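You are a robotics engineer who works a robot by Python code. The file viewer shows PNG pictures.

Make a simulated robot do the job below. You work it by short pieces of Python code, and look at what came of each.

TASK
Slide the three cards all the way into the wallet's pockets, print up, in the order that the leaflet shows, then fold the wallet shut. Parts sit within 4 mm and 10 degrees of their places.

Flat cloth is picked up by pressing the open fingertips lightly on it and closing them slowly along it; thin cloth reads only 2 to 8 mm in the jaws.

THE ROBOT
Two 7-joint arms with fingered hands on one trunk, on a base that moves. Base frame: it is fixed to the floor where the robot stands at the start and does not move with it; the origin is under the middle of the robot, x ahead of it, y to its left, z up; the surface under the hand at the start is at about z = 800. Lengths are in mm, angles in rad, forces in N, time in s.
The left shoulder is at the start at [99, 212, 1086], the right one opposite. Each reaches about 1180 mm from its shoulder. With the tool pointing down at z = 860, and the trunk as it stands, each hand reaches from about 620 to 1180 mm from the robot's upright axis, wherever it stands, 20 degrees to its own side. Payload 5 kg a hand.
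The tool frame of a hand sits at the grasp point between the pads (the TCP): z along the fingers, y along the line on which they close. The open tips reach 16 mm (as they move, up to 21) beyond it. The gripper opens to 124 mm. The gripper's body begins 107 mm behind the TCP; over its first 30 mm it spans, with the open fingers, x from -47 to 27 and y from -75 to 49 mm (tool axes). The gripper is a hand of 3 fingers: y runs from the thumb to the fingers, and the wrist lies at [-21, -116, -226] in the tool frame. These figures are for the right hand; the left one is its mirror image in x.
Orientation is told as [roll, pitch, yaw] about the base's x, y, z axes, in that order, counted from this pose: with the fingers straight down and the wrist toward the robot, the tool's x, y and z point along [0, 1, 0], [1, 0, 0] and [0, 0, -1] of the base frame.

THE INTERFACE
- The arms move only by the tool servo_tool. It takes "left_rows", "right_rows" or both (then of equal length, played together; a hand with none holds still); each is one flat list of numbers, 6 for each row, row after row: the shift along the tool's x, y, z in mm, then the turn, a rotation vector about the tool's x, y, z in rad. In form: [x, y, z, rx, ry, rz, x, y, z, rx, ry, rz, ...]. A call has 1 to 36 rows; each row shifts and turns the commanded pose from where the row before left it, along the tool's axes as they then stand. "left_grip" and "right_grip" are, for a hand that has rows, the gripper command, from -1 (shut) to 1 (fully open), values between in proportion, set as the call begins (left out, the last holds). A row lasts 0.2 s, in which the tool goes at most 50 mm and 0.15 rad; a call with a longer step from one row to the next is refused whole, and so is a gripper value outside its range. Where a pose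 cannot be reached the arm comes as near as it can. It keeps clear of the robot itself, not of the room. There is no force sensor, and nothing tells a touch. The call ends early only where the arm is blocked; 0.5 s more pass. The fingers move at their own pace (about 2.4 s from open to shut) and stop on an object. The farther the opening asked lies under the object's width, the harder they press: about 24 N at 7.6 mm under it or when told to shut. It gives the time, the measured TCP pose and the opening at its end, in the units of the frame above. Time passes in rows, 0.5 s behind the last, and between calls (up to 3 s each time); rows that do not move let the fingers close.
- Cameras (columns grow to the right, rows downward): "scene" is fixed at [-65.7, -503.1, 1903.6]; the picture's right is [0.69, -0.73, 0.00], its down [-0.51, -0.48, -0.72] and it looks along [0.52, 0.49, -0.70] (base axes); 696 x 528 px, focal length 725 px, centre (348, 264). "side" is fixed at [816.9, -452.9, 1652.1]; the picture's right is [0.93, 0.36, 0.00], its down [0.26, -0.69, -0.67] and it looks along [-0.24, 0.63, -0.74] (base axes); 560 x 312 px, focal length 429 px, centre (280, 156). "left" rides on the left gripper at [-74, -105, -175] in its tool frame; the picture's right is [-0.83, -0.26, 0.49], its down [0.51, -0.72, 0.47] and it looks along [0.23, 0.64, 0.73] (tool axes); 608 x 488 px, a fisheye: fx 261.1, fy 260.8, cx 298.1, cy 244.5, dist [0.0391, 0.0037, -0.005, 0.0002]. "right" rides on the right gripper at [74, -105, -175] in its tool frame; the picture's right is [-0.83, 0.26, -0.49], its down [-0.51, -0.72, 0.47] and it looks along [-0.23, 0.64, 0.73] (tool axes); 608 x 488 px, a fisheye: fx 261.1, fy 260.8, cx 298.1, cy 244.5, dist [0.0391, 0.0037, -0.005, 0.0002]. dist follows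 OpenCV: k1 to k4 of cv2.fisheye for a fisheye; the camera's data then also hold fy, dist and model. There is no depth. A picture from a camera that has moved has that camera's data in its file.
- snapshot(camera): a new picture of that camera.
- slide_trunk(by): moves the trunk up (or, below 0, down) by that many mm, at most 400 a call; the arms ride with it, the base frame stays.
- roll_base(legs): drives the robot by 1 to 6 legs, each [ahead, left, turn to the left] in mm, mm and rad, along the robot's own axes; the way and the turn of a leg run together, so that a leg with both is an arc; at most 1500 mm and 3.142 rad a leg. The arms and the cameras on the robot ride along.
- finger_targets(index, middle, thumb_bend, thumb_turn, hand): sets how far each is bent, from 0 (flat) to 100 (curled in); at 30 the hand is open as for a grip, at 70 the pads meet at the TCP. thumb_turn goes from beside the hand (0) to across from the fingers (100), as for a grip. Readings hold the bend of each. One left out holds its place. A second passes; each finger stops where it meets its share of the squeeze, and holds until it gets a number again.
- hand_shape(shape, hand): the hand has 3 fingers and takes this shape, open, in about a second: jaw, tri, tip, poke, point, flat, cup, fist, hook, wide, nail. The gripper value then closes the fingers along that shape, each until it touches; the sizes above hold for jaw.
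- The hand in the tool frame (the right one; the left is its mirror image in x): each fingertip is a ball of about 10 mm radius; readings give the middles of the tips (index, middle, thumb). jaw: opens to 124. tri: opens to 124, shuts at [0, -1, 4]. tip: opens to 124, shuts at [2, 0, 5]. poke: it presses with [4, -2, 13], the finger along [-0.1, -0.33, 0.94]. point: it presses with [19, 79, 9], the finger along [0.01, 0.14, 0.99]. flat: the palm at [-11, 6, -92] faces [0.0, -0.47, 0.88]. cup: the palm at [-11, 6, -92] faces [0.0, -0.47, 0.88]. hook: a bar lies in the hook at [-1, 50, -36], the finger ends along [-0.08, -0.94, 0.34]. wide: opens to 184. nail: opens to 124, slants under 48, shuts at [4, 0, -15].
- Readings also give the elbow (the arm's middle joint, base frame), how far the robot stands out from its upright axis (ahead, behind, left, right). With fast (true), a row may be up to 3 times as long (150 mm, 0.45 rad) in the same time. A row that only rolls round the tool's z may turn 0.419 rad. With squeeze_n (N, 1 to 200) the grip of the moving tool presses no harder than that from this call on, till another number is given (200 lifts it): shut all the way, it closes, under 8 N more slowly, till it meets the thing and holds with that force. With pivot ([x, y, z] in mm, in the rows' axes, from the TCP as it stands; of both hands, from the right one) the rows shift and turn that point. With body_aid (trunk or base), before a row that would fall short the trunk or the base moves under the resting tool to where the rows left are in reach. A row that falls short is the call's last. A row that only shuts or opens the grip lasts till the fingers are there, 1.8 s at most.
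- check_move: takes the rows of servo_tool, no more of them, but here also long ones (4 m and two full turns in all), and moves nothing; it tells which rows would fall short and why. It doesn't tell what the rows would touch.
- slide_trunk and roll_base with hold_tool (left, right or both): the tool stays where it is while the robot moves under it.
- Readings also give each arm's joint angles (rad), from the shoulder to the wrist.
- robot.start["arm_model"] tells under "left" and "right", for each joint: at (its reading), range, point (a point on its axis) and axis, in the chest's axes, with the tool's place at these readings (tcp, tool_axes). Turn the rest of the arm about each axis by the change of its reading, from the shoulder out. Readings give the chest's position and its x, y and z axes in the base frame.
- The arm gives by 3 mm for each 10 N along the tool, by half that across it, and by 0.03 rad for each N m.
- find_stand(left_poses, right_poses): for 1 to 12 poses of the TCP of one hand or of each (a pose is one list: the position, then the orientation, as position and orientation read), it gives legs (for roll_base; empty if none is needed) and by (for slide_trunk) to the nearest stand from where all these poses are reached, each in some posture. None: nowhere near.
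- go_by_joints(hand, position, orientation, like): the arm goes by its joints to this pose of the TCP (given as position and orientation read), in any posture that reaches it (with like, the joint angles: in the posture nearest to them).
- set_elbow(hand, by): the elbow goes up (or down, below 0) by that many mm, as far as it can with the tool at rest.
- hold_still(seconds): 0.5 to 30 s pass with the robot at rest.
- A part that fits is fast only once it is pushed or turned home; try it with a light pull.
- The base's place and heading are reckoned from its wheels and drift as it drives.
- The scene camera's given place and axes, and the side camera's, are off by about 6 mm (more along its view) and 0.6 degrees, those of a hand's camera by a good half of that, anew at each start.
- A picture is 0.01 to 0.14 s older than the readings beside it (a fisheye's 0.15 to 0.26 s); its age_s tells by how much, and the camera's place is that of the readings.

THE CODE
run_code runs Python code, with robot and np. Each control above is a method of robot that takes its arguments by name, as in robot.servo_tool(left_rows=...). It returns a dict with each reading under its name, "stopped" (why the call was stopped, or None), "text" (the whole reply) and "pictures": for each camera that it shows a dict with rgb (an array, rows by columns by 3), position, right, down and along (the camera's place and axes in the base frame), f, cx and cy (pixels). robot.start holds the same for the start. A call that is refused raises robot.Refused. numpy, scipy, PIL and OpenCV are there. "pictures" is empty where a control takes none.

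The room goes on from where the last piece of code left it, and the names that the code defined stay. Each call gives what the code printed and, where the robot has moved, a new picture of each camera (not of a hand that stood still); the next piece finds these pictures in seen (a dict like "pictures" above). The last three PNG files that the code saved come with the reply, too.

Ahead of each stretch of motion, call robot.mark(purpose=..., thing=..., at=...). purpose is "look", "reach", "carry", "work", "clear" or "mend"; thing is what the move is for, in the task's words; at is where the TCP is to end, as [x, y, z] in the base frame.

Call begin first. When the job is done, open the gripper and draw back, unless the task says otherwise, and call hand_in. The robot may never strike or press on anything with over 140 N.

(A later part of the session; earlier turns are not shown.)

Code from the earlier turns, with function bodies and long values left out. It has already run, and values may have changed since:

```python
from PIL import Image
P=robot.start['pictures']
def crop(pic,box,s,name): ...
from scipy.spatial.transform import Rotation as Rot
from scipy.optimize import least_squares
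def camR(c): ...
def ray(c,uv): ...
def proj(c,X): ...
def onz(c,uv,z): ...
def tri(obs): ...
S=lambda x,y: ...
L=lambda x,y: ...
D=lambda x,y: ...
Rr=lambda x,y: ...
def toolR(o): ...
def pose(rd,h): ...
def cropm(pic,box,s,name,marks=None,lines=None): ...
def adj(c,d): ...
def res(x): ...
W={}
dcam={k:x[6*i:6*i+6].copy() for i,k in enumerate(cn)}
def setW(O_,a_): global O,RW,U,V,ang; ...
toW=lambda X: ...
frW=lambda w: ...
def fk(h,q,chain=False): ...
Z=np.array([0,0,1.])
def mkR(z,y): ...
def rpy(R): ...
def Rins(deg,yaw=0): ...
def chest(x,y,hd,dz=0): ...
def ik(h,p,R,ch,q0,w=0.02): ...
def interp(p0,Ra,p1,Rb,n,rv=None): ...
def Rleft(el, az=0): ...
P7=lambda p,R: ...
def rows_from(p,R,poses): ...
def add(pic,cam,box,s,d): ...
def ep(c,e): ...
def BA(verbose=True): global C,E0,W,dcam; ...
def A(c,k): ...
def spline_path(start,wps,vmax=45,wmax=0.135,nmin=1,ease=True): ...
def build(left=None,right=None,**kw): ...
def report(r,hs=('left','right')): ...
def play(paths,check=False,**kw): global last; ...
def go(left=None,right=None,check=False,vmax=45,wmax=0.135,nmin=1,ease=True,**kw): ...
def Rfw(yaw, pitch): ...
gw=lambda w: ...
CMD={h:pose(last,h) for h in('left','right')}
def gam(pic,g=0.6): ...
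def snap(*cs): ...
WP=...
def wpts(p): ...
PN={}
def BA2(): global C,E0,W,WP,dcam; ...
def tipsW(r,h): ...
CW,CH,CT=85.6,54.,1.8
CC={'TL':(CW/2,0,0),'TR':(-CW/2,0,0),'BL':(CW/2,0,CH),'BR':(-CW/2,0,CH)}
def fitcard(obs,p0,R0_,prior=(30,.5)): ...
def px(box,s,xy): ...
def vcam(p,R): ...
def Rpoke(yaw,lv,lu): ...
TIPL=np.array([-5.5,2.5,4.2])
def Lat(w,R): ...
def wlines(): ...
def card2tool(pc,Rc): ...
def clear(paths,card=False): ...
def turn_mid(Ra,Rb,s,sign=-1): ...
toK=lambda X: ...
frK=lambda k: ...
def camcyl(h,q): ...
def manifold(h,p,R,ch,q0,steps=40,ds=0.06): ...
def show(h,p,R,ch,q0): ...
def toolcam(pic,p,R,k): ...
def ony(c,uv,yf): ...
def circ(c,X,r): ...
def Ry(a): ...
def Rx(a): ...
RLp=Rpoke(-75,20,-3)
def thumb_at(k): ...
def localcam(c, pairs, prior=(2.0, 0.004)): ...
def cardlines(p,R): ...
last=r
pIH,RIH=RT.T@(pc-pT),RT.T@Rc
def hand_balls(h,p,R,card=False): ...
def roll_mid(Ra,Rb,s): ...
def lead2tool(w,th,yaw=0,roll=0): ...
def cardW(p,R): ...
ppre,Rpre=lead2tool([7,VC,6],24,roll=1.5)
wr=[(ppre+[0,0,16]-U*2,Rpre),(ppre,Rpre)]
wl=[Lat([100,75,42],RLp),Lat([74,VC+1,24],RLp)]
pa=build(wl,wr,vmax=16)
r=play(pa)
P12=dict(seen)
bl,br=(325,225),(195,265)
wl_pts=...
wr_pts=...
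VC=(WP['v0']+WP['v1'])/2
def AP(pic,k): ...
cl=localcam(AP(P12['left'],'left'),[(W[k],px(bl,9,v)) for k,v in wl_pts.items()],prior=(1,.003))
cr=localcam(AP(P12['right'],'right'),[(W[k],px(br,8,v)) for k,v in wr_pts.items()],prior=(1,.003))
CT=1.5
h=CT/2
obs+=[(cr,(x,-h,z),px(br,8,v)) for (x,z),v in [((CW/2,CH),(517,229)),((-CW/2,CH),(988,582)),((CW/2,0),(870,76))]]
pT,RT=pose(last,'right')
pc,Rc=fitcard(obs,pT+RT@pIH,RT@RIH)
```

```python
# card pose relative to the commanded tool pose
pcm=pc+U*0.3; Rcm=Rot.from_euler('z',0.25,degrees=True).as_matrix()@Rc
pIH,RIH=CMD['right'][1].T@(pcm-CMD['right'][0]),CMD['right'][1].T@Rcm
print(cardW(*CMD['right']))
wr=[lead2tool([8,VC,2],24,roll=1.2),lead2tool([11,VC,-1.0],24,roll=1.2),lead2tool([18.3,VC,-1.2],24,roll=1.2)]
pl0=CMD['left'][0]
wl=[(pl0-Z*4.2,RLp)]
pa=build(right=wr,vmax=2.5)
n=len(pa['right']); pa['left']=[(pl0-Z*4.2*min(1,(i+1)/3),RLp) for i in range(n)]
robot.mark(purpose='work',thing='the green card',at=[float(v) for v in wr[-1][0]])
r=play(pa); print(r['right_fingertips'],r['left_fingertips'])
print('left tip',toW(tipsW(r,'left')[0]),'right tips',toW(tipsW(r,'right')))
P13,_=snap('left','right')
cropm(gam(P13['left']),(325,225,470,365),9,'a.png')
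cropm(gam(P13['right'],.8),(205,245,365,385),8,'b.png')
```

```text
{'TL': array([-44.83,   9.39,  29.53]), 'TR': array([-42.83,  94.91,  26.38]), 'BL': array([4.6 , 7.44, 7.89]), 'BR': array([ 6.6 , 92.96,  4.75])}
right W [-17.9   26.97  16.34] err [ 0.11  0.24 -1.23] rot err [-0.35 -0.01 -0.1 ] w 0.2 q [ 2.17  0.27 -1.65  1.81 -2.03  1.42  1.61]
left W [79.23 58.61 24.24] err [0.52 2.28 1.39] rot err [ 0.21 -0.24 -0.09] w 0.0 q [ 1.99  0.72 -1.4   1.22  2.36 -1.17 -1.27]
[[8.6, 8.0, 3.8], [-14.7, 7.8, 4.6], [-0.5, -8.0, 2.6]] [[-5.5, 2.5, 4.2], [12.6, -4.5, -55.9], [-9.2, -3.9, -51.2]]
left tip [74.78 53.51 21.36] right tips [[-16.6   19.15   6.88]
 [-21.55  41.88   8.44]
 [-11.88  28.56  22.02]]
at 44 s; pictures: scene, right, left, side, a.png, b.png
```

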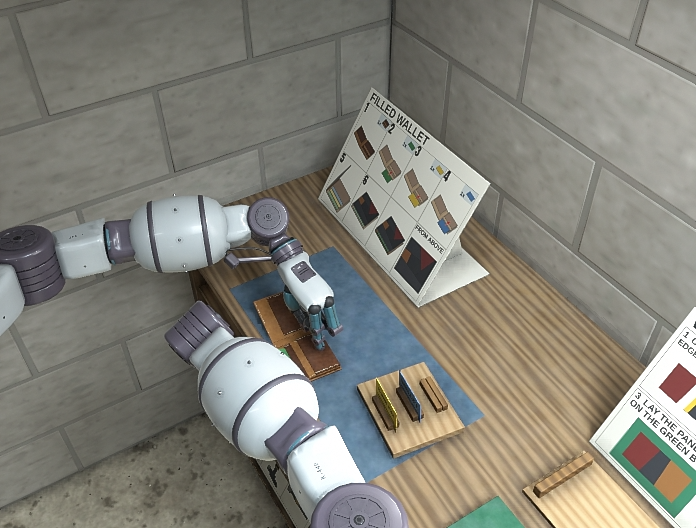

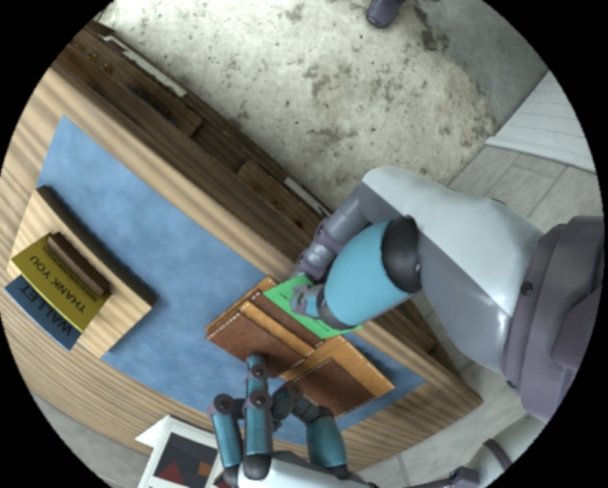

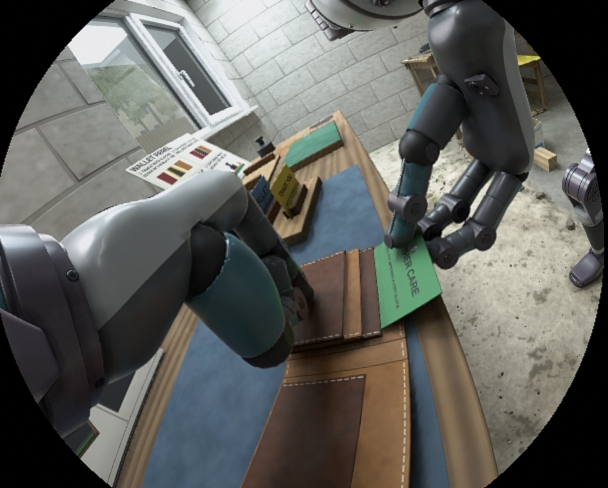

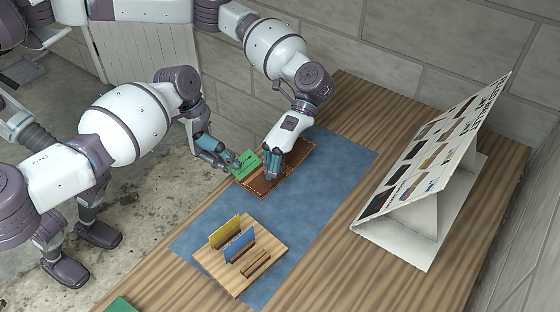

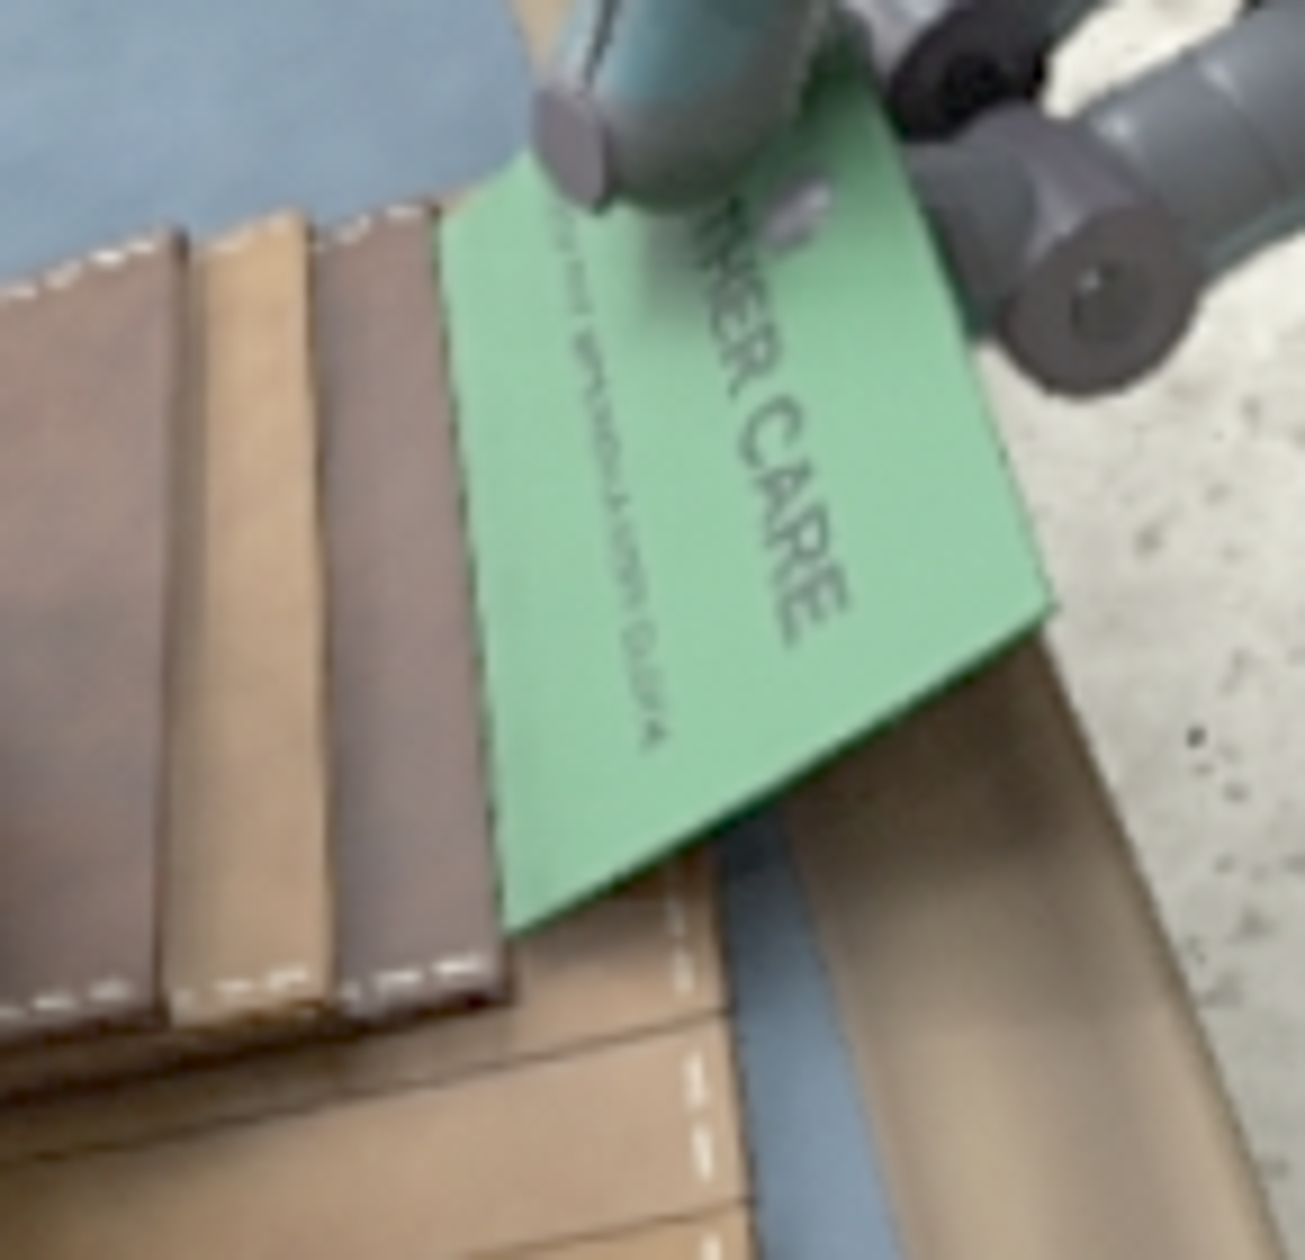

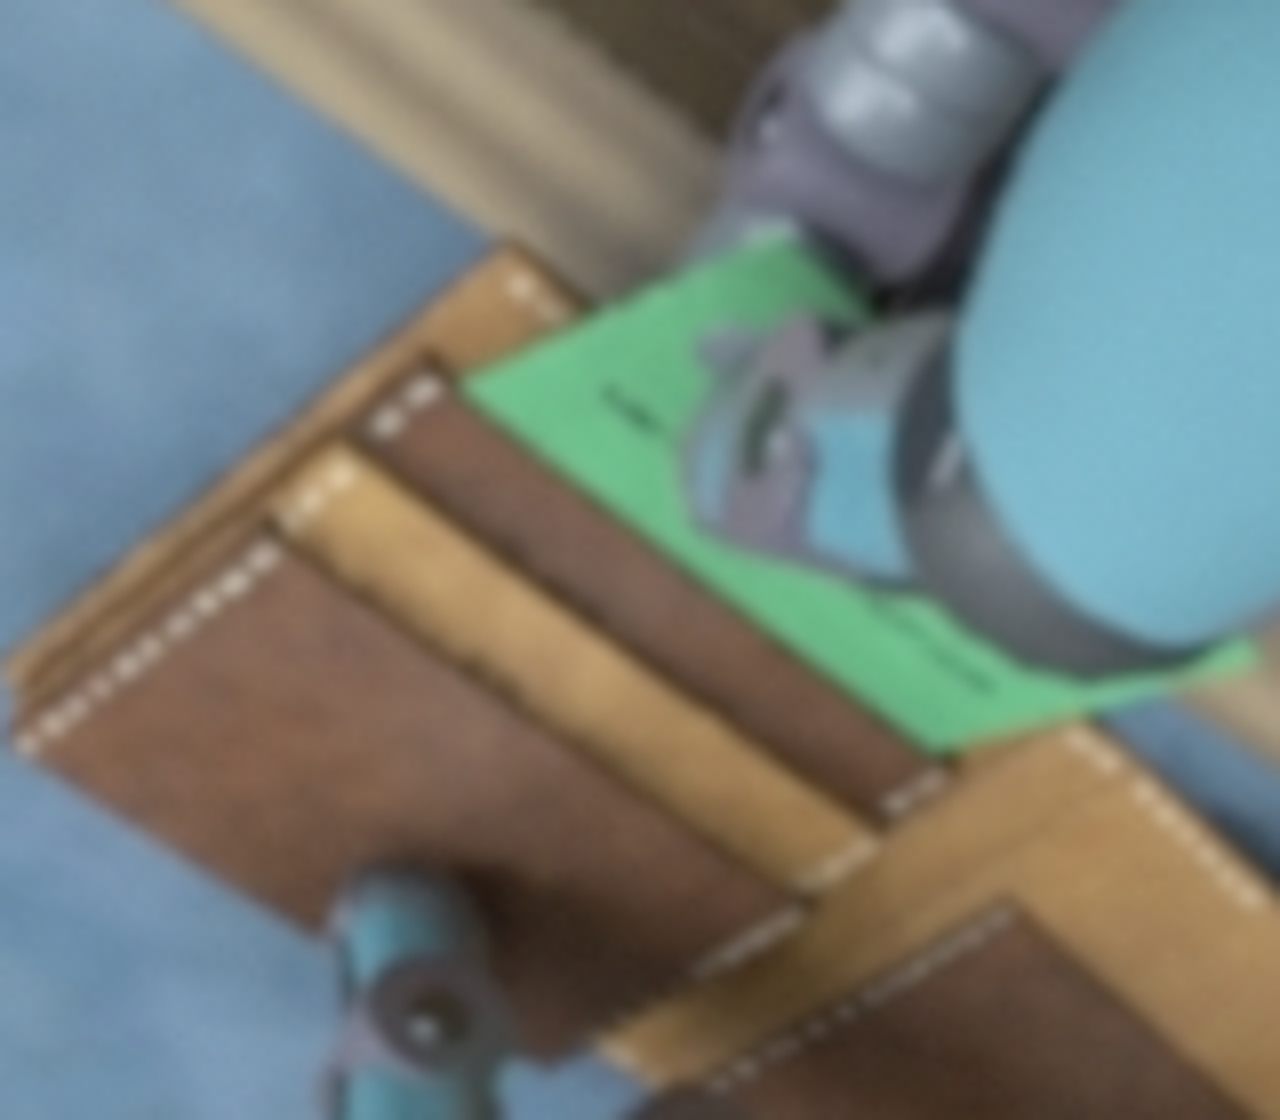

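```python
bl,br=(325,225),(205,245)
wl_pts={'top pocket near R':(180,226),'mid pocket near R':(304,208),'low pocket near R':(432,190),'top pocket near L':(158,1003),'mid pocket near L':(330,994),'low pocket near L':(503,974),'sp L out':(515,1001),'hinge1 near':(727,1012),'hinge2 near':(750,1203)}
wr_pts={'base near R':(510,241),'base far R':(0,668),'top pocket far R':(8,741),'top pocket near R':(272,533),'mid pocket near R':(345,444),'low pocket near R':(428,364),'top pocket near L':(812,906),'mid pocket near L':(888,832),'low pocket near L':(957,768),'hinge1 near':(1072,718),'top pocket far L':(558,1066)}
def hand_from_cam(c,pic,rd,h):
    # tool pose implied by a nudged camera
    p,R=pose(rd,h); c0=A(pic,h); T=camR(c)@camR(c0).T
    return c['position']+T@(p-c0['position']),T@R
cl=localcam(A(P13['left'],'left'),[(W[k],px(bl,9,v)) for k,v in wl_pts.items()],prior=(1.5,.004))
cr=localcam(A(P13['right'],'right'),[(W[k],px(br,8,v)) for k,v in wr_pts.items()],prior=(1.5,.004))
p,R=hand_from_cam(cl,P13['left'],last,'left'); print('left tip by picture',toW(p+R@TIPL),'cmd',toW(CMD['left'][0]+CMD['left'][1]@TIPL))
p,R=hand_from_cam(cr,P13['right'],last,'right'); print('right tcp by picture',toW(p),'cmd',toW(CMD['right'][0]))
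def fitcard2(obs,edges,p0,R0_,prior=(5,.1)):
    def f(x):
        R=R0_@Rot.from_rotvec(x[3:]).as_matrix(); p=p0+x[:3]; r=[x[:3]/prior[0],x[3:]/prior[1]]
        for c,X,uv in obs: r.append((proj(c,p+R@np.array(X,float))[0]-uv)/.4)
        for c,a,b,uv in edges:
            o,d=ray(c,uv); A_,B_=p+R@np.array(a,float),p+R@np.array(b,float); n=np.cross(A_-o,B_-o); n/=np.linalg.norm(n); r.append([n@d*c['f']/.4])
        return np.concatenate(r)
    s=least_squares(f,np.zeros(6),loss='soft_l1'); print('res px',(s.fun[6:]*.4).round(1))
    pc,Rc=p0+s.x[:3],R0_@Rot.from_rotvec(s.x[3:]).as_matrix()
    print({k:toW(pc+Rc@(np.array(v)+[0,CT/2,0])) for k,v in CC.items()},'slope',np.degrees(np.arcsin(-Rc[2,2])).round(1))
    return pc,Rc
K={k:(v[0],-CT/2,v[2]) for k,v in CC.items()}
obs=[(cl,K['TR'],px(bl,9,(1058,603))),(cr,K['TL'],px(br,8,(790,236))),(cr,K['TR'],px(br,8,(1268,658)))]
edges=[(cl,K['TR'],K['BR'],px(bl,9,(512,932))),(cl,K['TL'],K['BL'],px(bl,9,(445,218))),(cl,K['TR'],K['TL'],px(bl,9,(880,110))),(cr,K['TL'],K['BL'],px(br,8,(460,378))),(cr,K['TR'],K['BR'],px(br,8,(942,758)))]
pT,RT=pose(last,'right')
pc,Rc=fitcard2(obs,edges,pT+RT@pIH,RT@RIH)
```

```text
nudge [-2.16 -0.37  0.54] [ 0.17 -0.01  0.02] res [-0.1 -0.5 -0.  -0.  -0.4  0.4  0.1 -0.6  0.  -0.6  0.   0.2  0.4 -0.1 -0.   0.5 -0.   0.2]
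nudge [-1.21  0.42  0.43] [-0.02  0.06  0.04] res [-0.4  0.2 -0.5  0.1  0.2 -0.3  0.  -0.6  0.5  0.3  0.  -0.1  0.8 -0.1 -0.   0.8  0.   0.1  0.1 -1.5 -1.3  0.1]
left tip by picture [72.76 51.94 22.34] cmd [74.26 51.21 20.  ]
right tcp by picture [-19.27  27.12  16.84] cmd [-18.01  26.73  17.58]
res px [-0.   0.2 -0.6 -0.2  0.1  0.8 -0.1  0.  -0.6  0.8 -0.8]
{'TL': array([-31.4 ,   8.12,  22.08]), 'TR': array([-31.57,  93.72,  22.13]), 'BL': array([18.19,  8.23,  0.7 ]), 'BR': array([18.02, 93.83,  0.75])} slope 23.3
at 44 s; pictures: none, as the robot has not moved
```

```python
wl=[Lat([68,52,28],RLp),Lat([35,54,30],RLp),Lat([8,55,27],RLp),Lat([4.5,55,18.0],RLp)]
pa=build(left=wl,vmax=11); clear(pa)
robot.mark(purpose='work',thing='the green card',at=[float(v) for v in wl[-1][0]])
r=play(pa); print('left tip',toW(tipsW(r,'left')[0]),r['left_fingertips'],camcyl('left',np.array(r['left_joint angles'])))
P14,_=snap('left','right')
cropm(gam(P14['left']),(265,225,410,365),8,'a.png')
cropm(gam(P14['right'],.8),(205,245,365,385),8,'b.png')
```

```text
hand-hand, left low, right low, over cards [(75, 11, -12, None), (72, 16, -12, None), (63, 17, -12, None), (54, 18, -12, None), (45, 18, -12, None), (37, 18, -12, None), (29, 17, -12, None), (22, 15, -12, None), (19, 9, -12, None), (18, 6, -12, None)]
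left W [10.92 63.92 19.74] err [ 1.97  3.8  -1.1 ] rot err [ 0.21 -0.24 -0.09] w 0.0 q [ 1.96  0.87 -1.39  1.45  2.34 -1.1  -1.22]
left tip [ 6.47 58.82 16.86] [[-5.5, 2.5, 4.2], [12.6, -4.5, -55.9], [-9.2, -3.9, -51.2]] (65, 87)
at 47 s; pictures: scene, left, side, a.png, b.png
```

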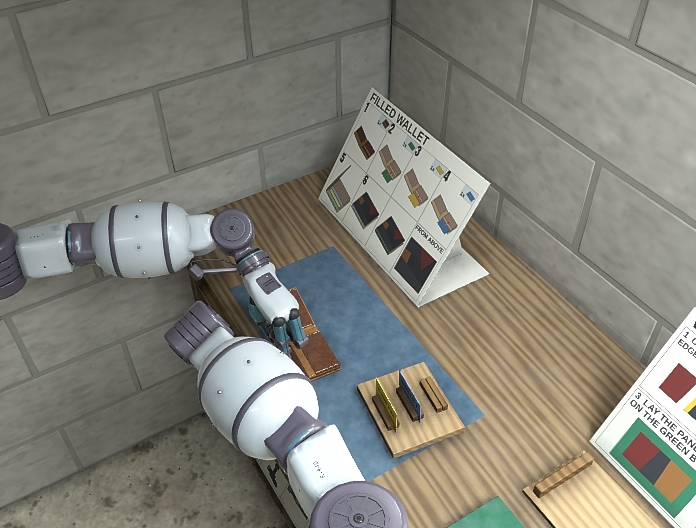

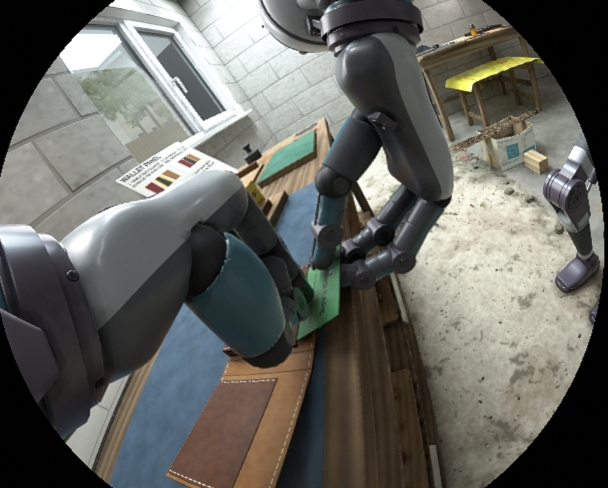

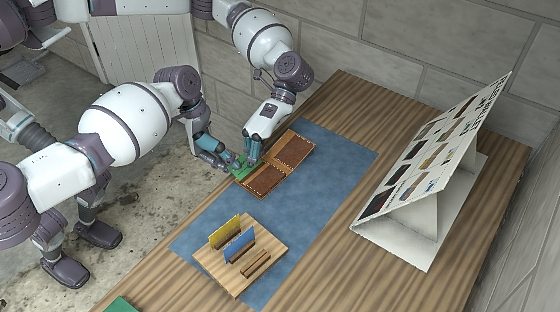

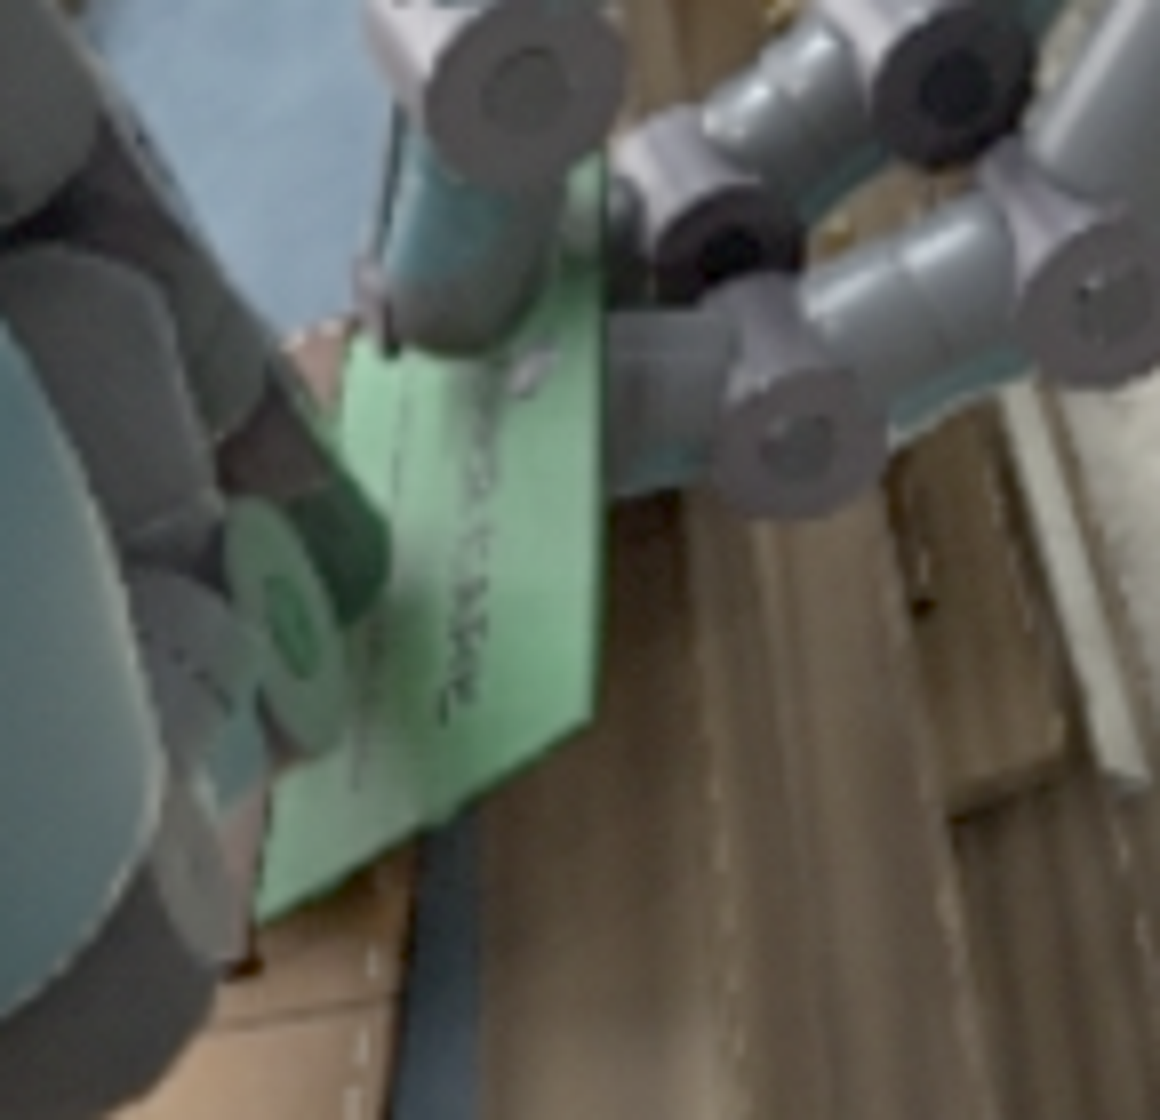

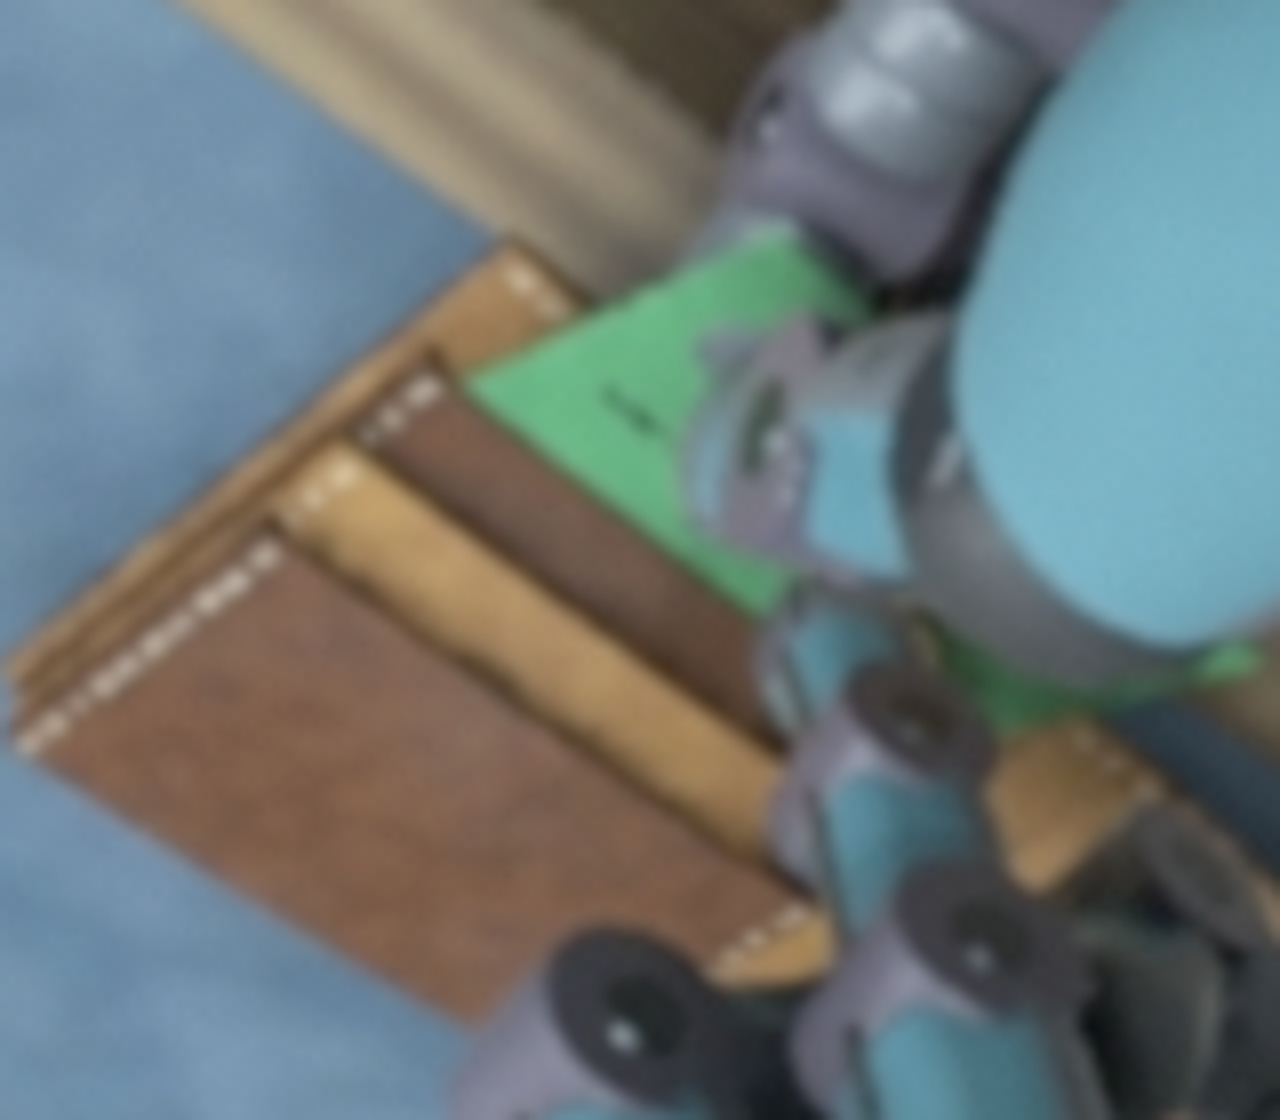

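```python
cropm(gam(P14['left']),(160,330,340,488),7,'a.png')
cropm(gam(P13['left']),(235,330,415,488),7,'b.png')
```

```text
at 47 s; pictures: a.png, b.png
```

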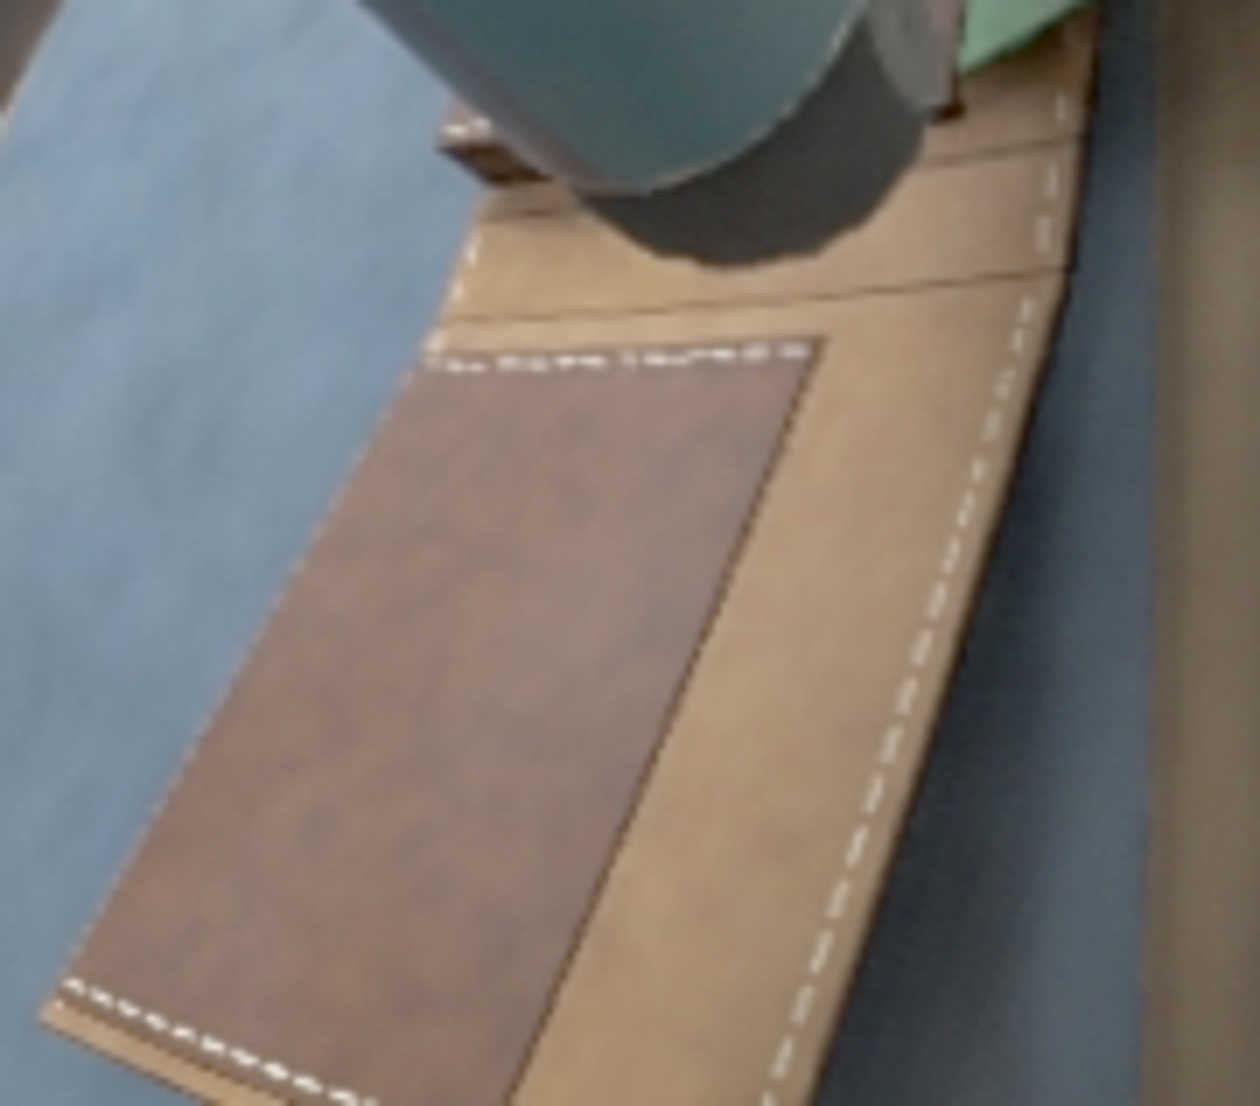

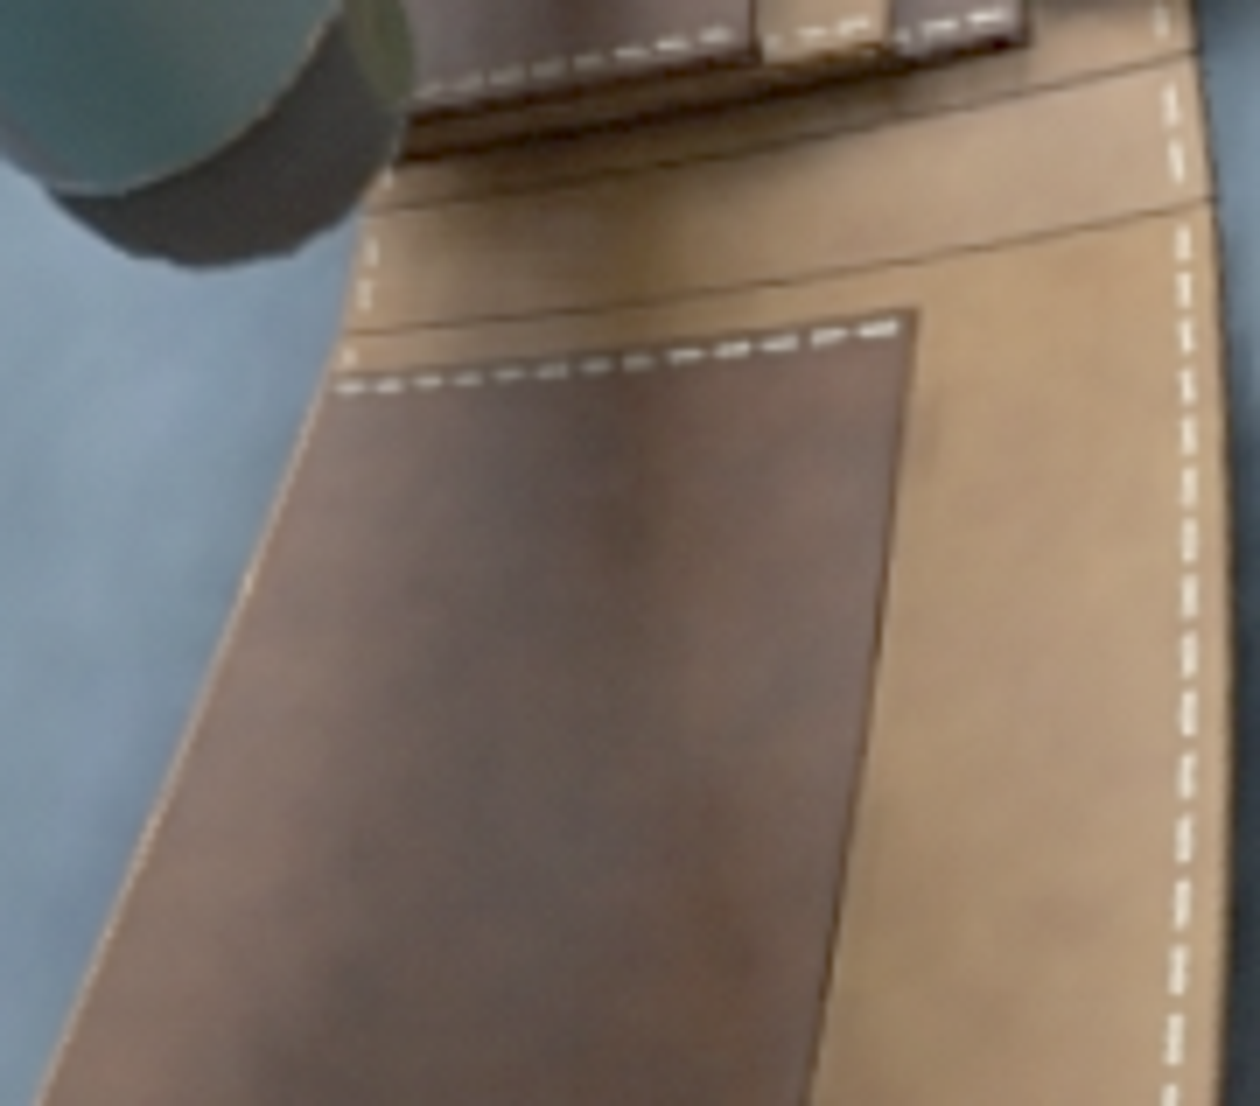

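```python
fa=np.radians(WP['fa'])
def on_flap(c,uv,off=1.0):
    o,d=ray(c,uv); n=RW@np.array([0,-np.sin(fa),np.cos(fa)]); p0=frW([0,WP['H2'],0])+n*off; return o+d*((p0-o)@n)/(d@n)
W['flap pocket']=on_flap(cl,px((235,330),7,(919,308)))
W['hinge1 far']=frW([WP['D'],WP['H1'],0]); W['hinge2 far']=frW([WP['D'],WP['H2'],0])
print(toW(W['flap pocket']),proj(cl,W['hinge2 far'])-px((235,330),7,(339,333)))
pr={'flap pocket':(828,335),'hinge1 near':(1083,134),'hinge2 near':(1068,268),'hinge2 far':(432,321),'hinge1 far':(472,217),'top pocket far L':(437,146),'sp L out':(966,116),'flap far':(38,1013)}
c14=localcam(A(P14['left'],'left'),[(W[k],px((160,330),7,v)) for k,v in pr.items()],prior=(1.5,.004))
p,R=hand_from_cam(c14,P14['left'],last,'left'); print('left tip by picture',toW(p+R@TIPL),'cmd',toW(CMD['left'][0]+CMD['left'][1]@TIPL))
```

```text
[ 27.48 125.24   2.4 ] [[-0.01  0.54]]
nudge [-0.63 -1.26  1.45] [ 0.07  0.06 -0.08] res [ 0.  -0.4 -0.2  0.7 -0.4 -0.1  1.  -0.1  0.1  0.3  0.3 -0.9 -0.  -0.1 -0.2  1.4]
left tip by picture [ 6.01 57.18 18.34] cmd [ 4.5 55.  18. ]
at 47 s; pictures: none, as the robot has not moved
```

```python
pr0,Rr0=CMD['right']; up=-Rr0[:,1]
ss=[0,0,3,8,13,18,23,28,31,32,32]
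pa={'right':[(pr0+up*(2.0 if i else 1.2)-U*s,Rr0) for i,s in enumerate(ss)],
    'left':[Lat([u,55,z],RLp) for u,z in [(4,17),(3.5,16.2),(3.3,15.5),(3.3,14.5),(3.3,13.5),(3.3,12.3),(3.3,11),(3.3,10.2),(4.8,10.2),(6.5,10.2),(7.8,10.2)]]}
robot.mark(purpose='work',thing='the green card',at=[float(v) for v in pa['left'][-1][0]])
r=play(pa,right_grip=gw(5)); print('left tip',toW(tipsW(r,'left')[0]),'right',toW(tipsW(r,'right')),r['right_fingertips'])
P15,_=snap('left','right')
cropm(gam(P15['left']),(265,225,410,365),8,'a.png')
cropm(gam(P15['right'],.8),(195,265,355,405),8,'b.png')
```

```text
right W [-48.96  25.48  18.84] err [ 0.06 -1.36 -0.47] rot err [-0.35 -0.01 -0.04] w 6.1 q [ 2.17  0.26 -1.65  1.87 -2.04  1.45  1.67]
left W [12.3  63.04 12.54] err [ 0.05  2.92 -0.5 ] rot err [ 0.21 -0.24 -0.09] w 0.0 q [ 1.94  0.86 -1.38  1.44  2.34 -1.1  -1.23]
left tip [ 7.54 60.23  9.24] right [[-49.06  18.51   7.24]
 [-54.18  40.79   7.3 ]
 [-39.81  26.75  28.41]] [[7.6, 10.5, 3.9], [-15.2, 11.7, 5.2], [0.3, -12.9, 3.2]]
at 49 s; pictures: scene, right, left, side, a.png, b.png
```

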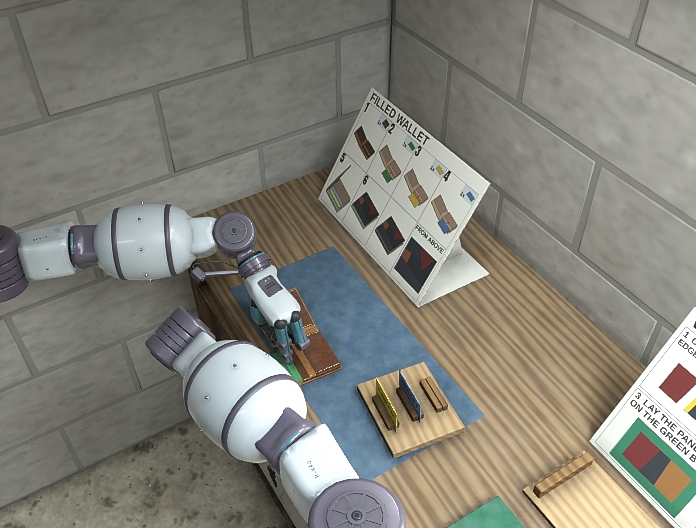

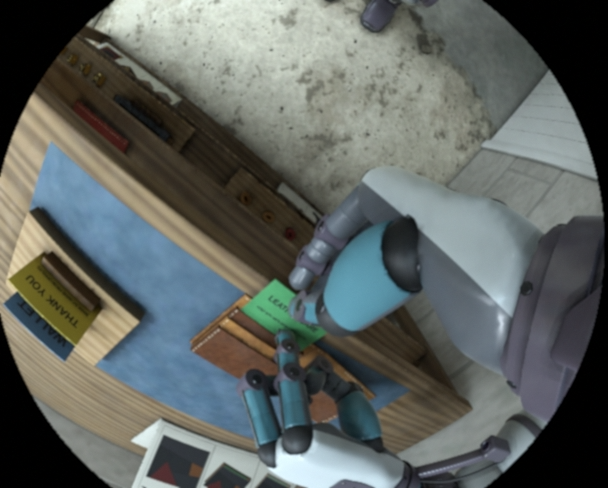

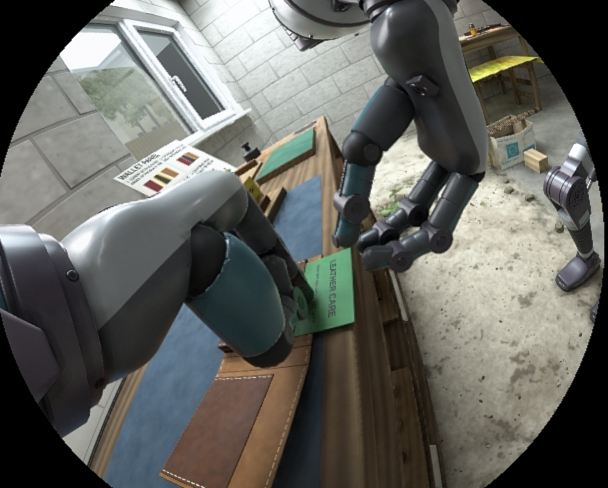

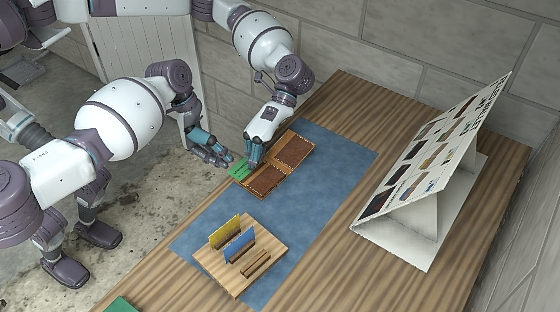

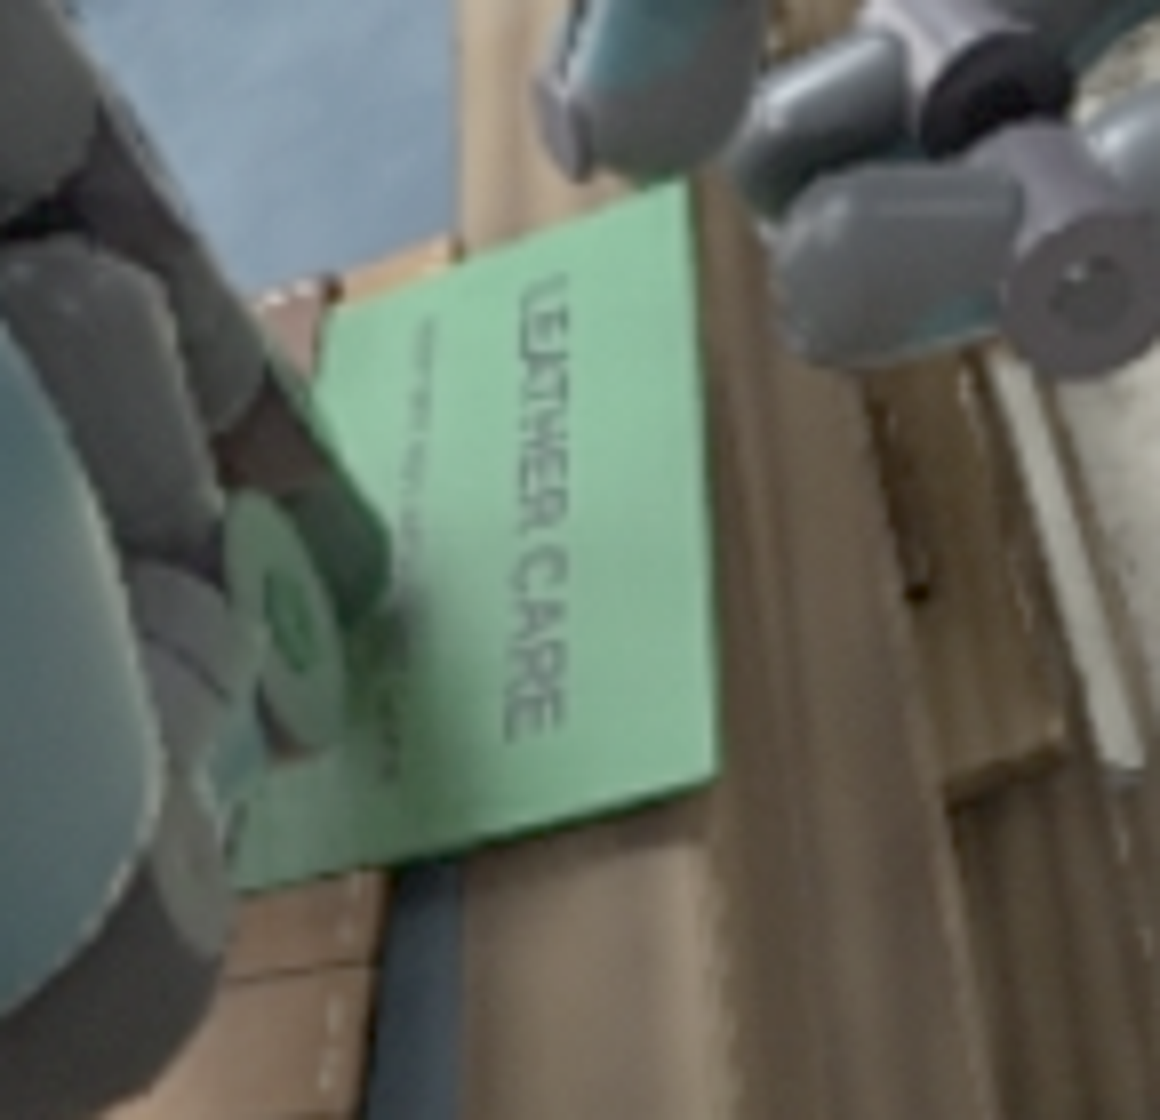

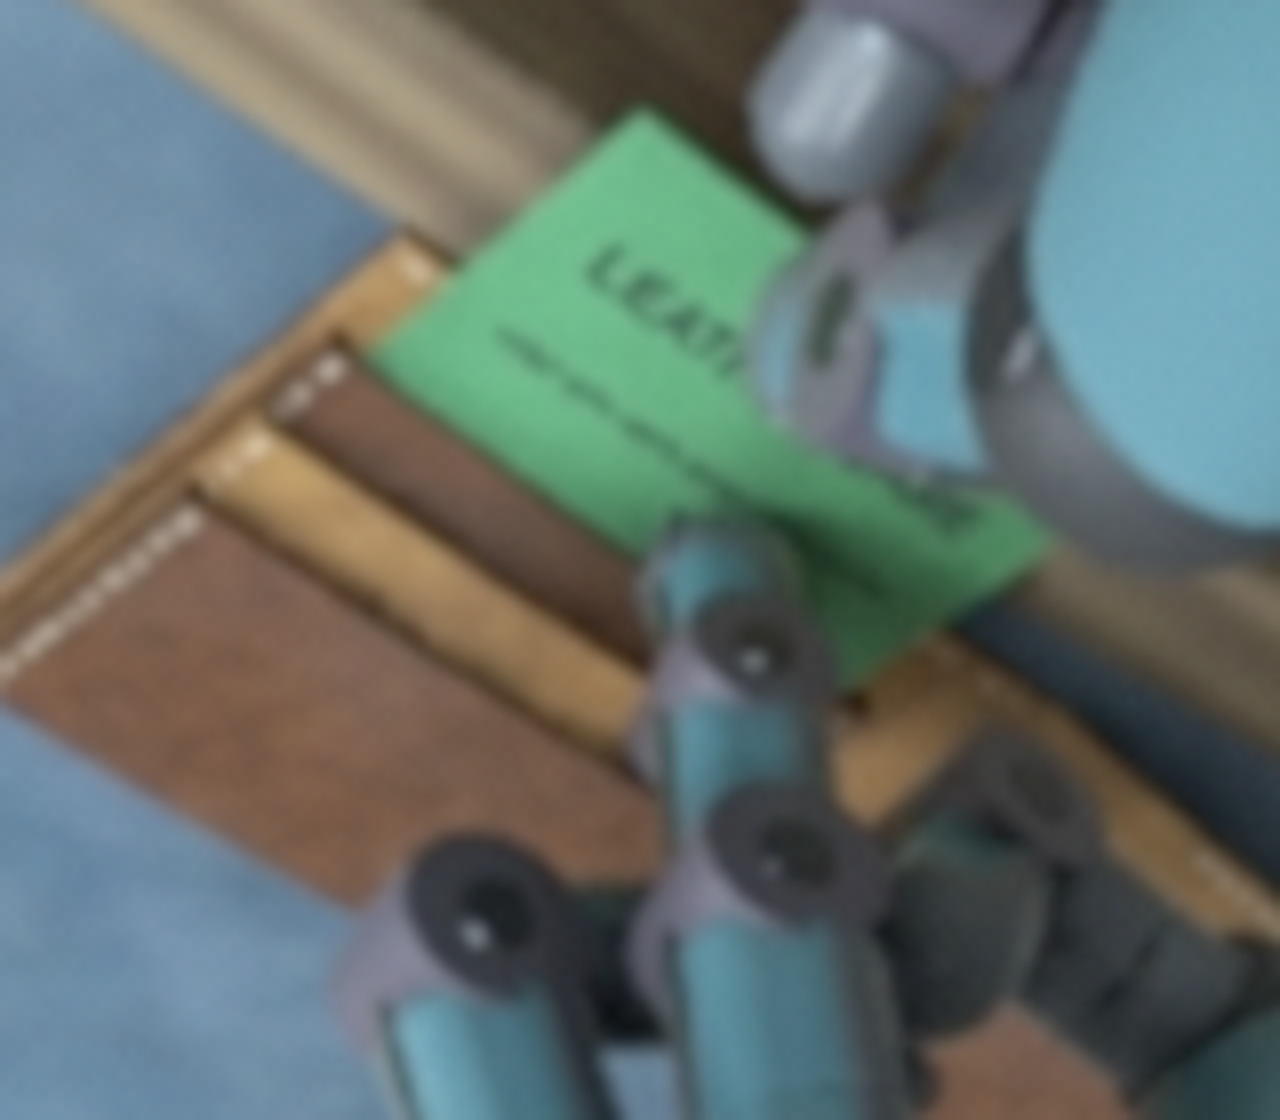

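```python
bl,br=(265,225),(195,265)
wl_pts={'low pocket near R':(331,272),'base near R':(456,236),'hinge1 near':(379,960)}
wr_pts={'base near R':(402,232),'top pocket near R':(194,496),'mid pocket near R':(262,418),'low pocket near R':(338,342),'low pocket near L':(868,706),'hinge1 near':(990,655)}
del wr_pts['hinge1 near']
cl=localcam(A(P15['left'],'left'),[(W[k],px(bl,8,v)) for k,v in wl_pts.items()]+[(W['flap far'],np.array([160.5,473.]))],prior=(2.5,.003))
cr=localcam(A(P15['right'],'right'),[(W[k],px(br,8,v)) for k,v in wr_pts.items()],prior=(2.5,.003))
obs=[(cl,K['TR'],px(bl,8,(718,770))),(cl,K['TL'],px(bl,8,(688,172))),(cr,K['TL'],px(br,8,(645,100))),(cr,K['TR'],px(br,8,(1056,549)))]
edges=[(cl,K['TR'],K['BR'],px(bl,8,(240,888))),(cl,K['TL'],K['BL'],px(bl,8,(330,313))),(cr,K['TL'],K['BL'],px(br,8,(372,352))),(cr,K['TR'],K['BR'],px(br,8,(858,692)))]
pc,Rc=fitcard2(obs,edges,frW([-33,VC,.8]),Rins(0))
a=cropm(P['side'],(225,120,325,210),6,None); b=cropm(seen['side'],(225,120,325,210),6,None)
im=Image.new('RGB',(1200,540)); im.paste(a,(0,0)); im.paste(b,(600,0)); im.save('a.png')
```

```text
nudge [-2.41  1.78  2.51] [-0.07  0.14  0.1 ] res [ 0.4  0.1  0.4  0.1 -0.6 -0.4 -0.1  0.1]
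nudge [-0.29  0.5  -0.05] [-0.06  0.02  0.14] res [ 0.4 -0.1  0.  -0.5  0.2  0.1 -0.4  0.  -0.2  0.8]
res px [-0.2 -0.1 -0.1  0.9  0.2  1.3  9.7 -7.4 -0.3 -0.  -0.  -0.7]
{'TL': array([-32.6 ,   6.96,  -0.01]), 'TR': array([-35.18,  92.52,   0.54]), 'BL': array([21.37,  8.58,  0.35]), 'BR': array([18.79, 94.14,  0.91])} slope -0.4
at 49 s; pictures: a.png
```

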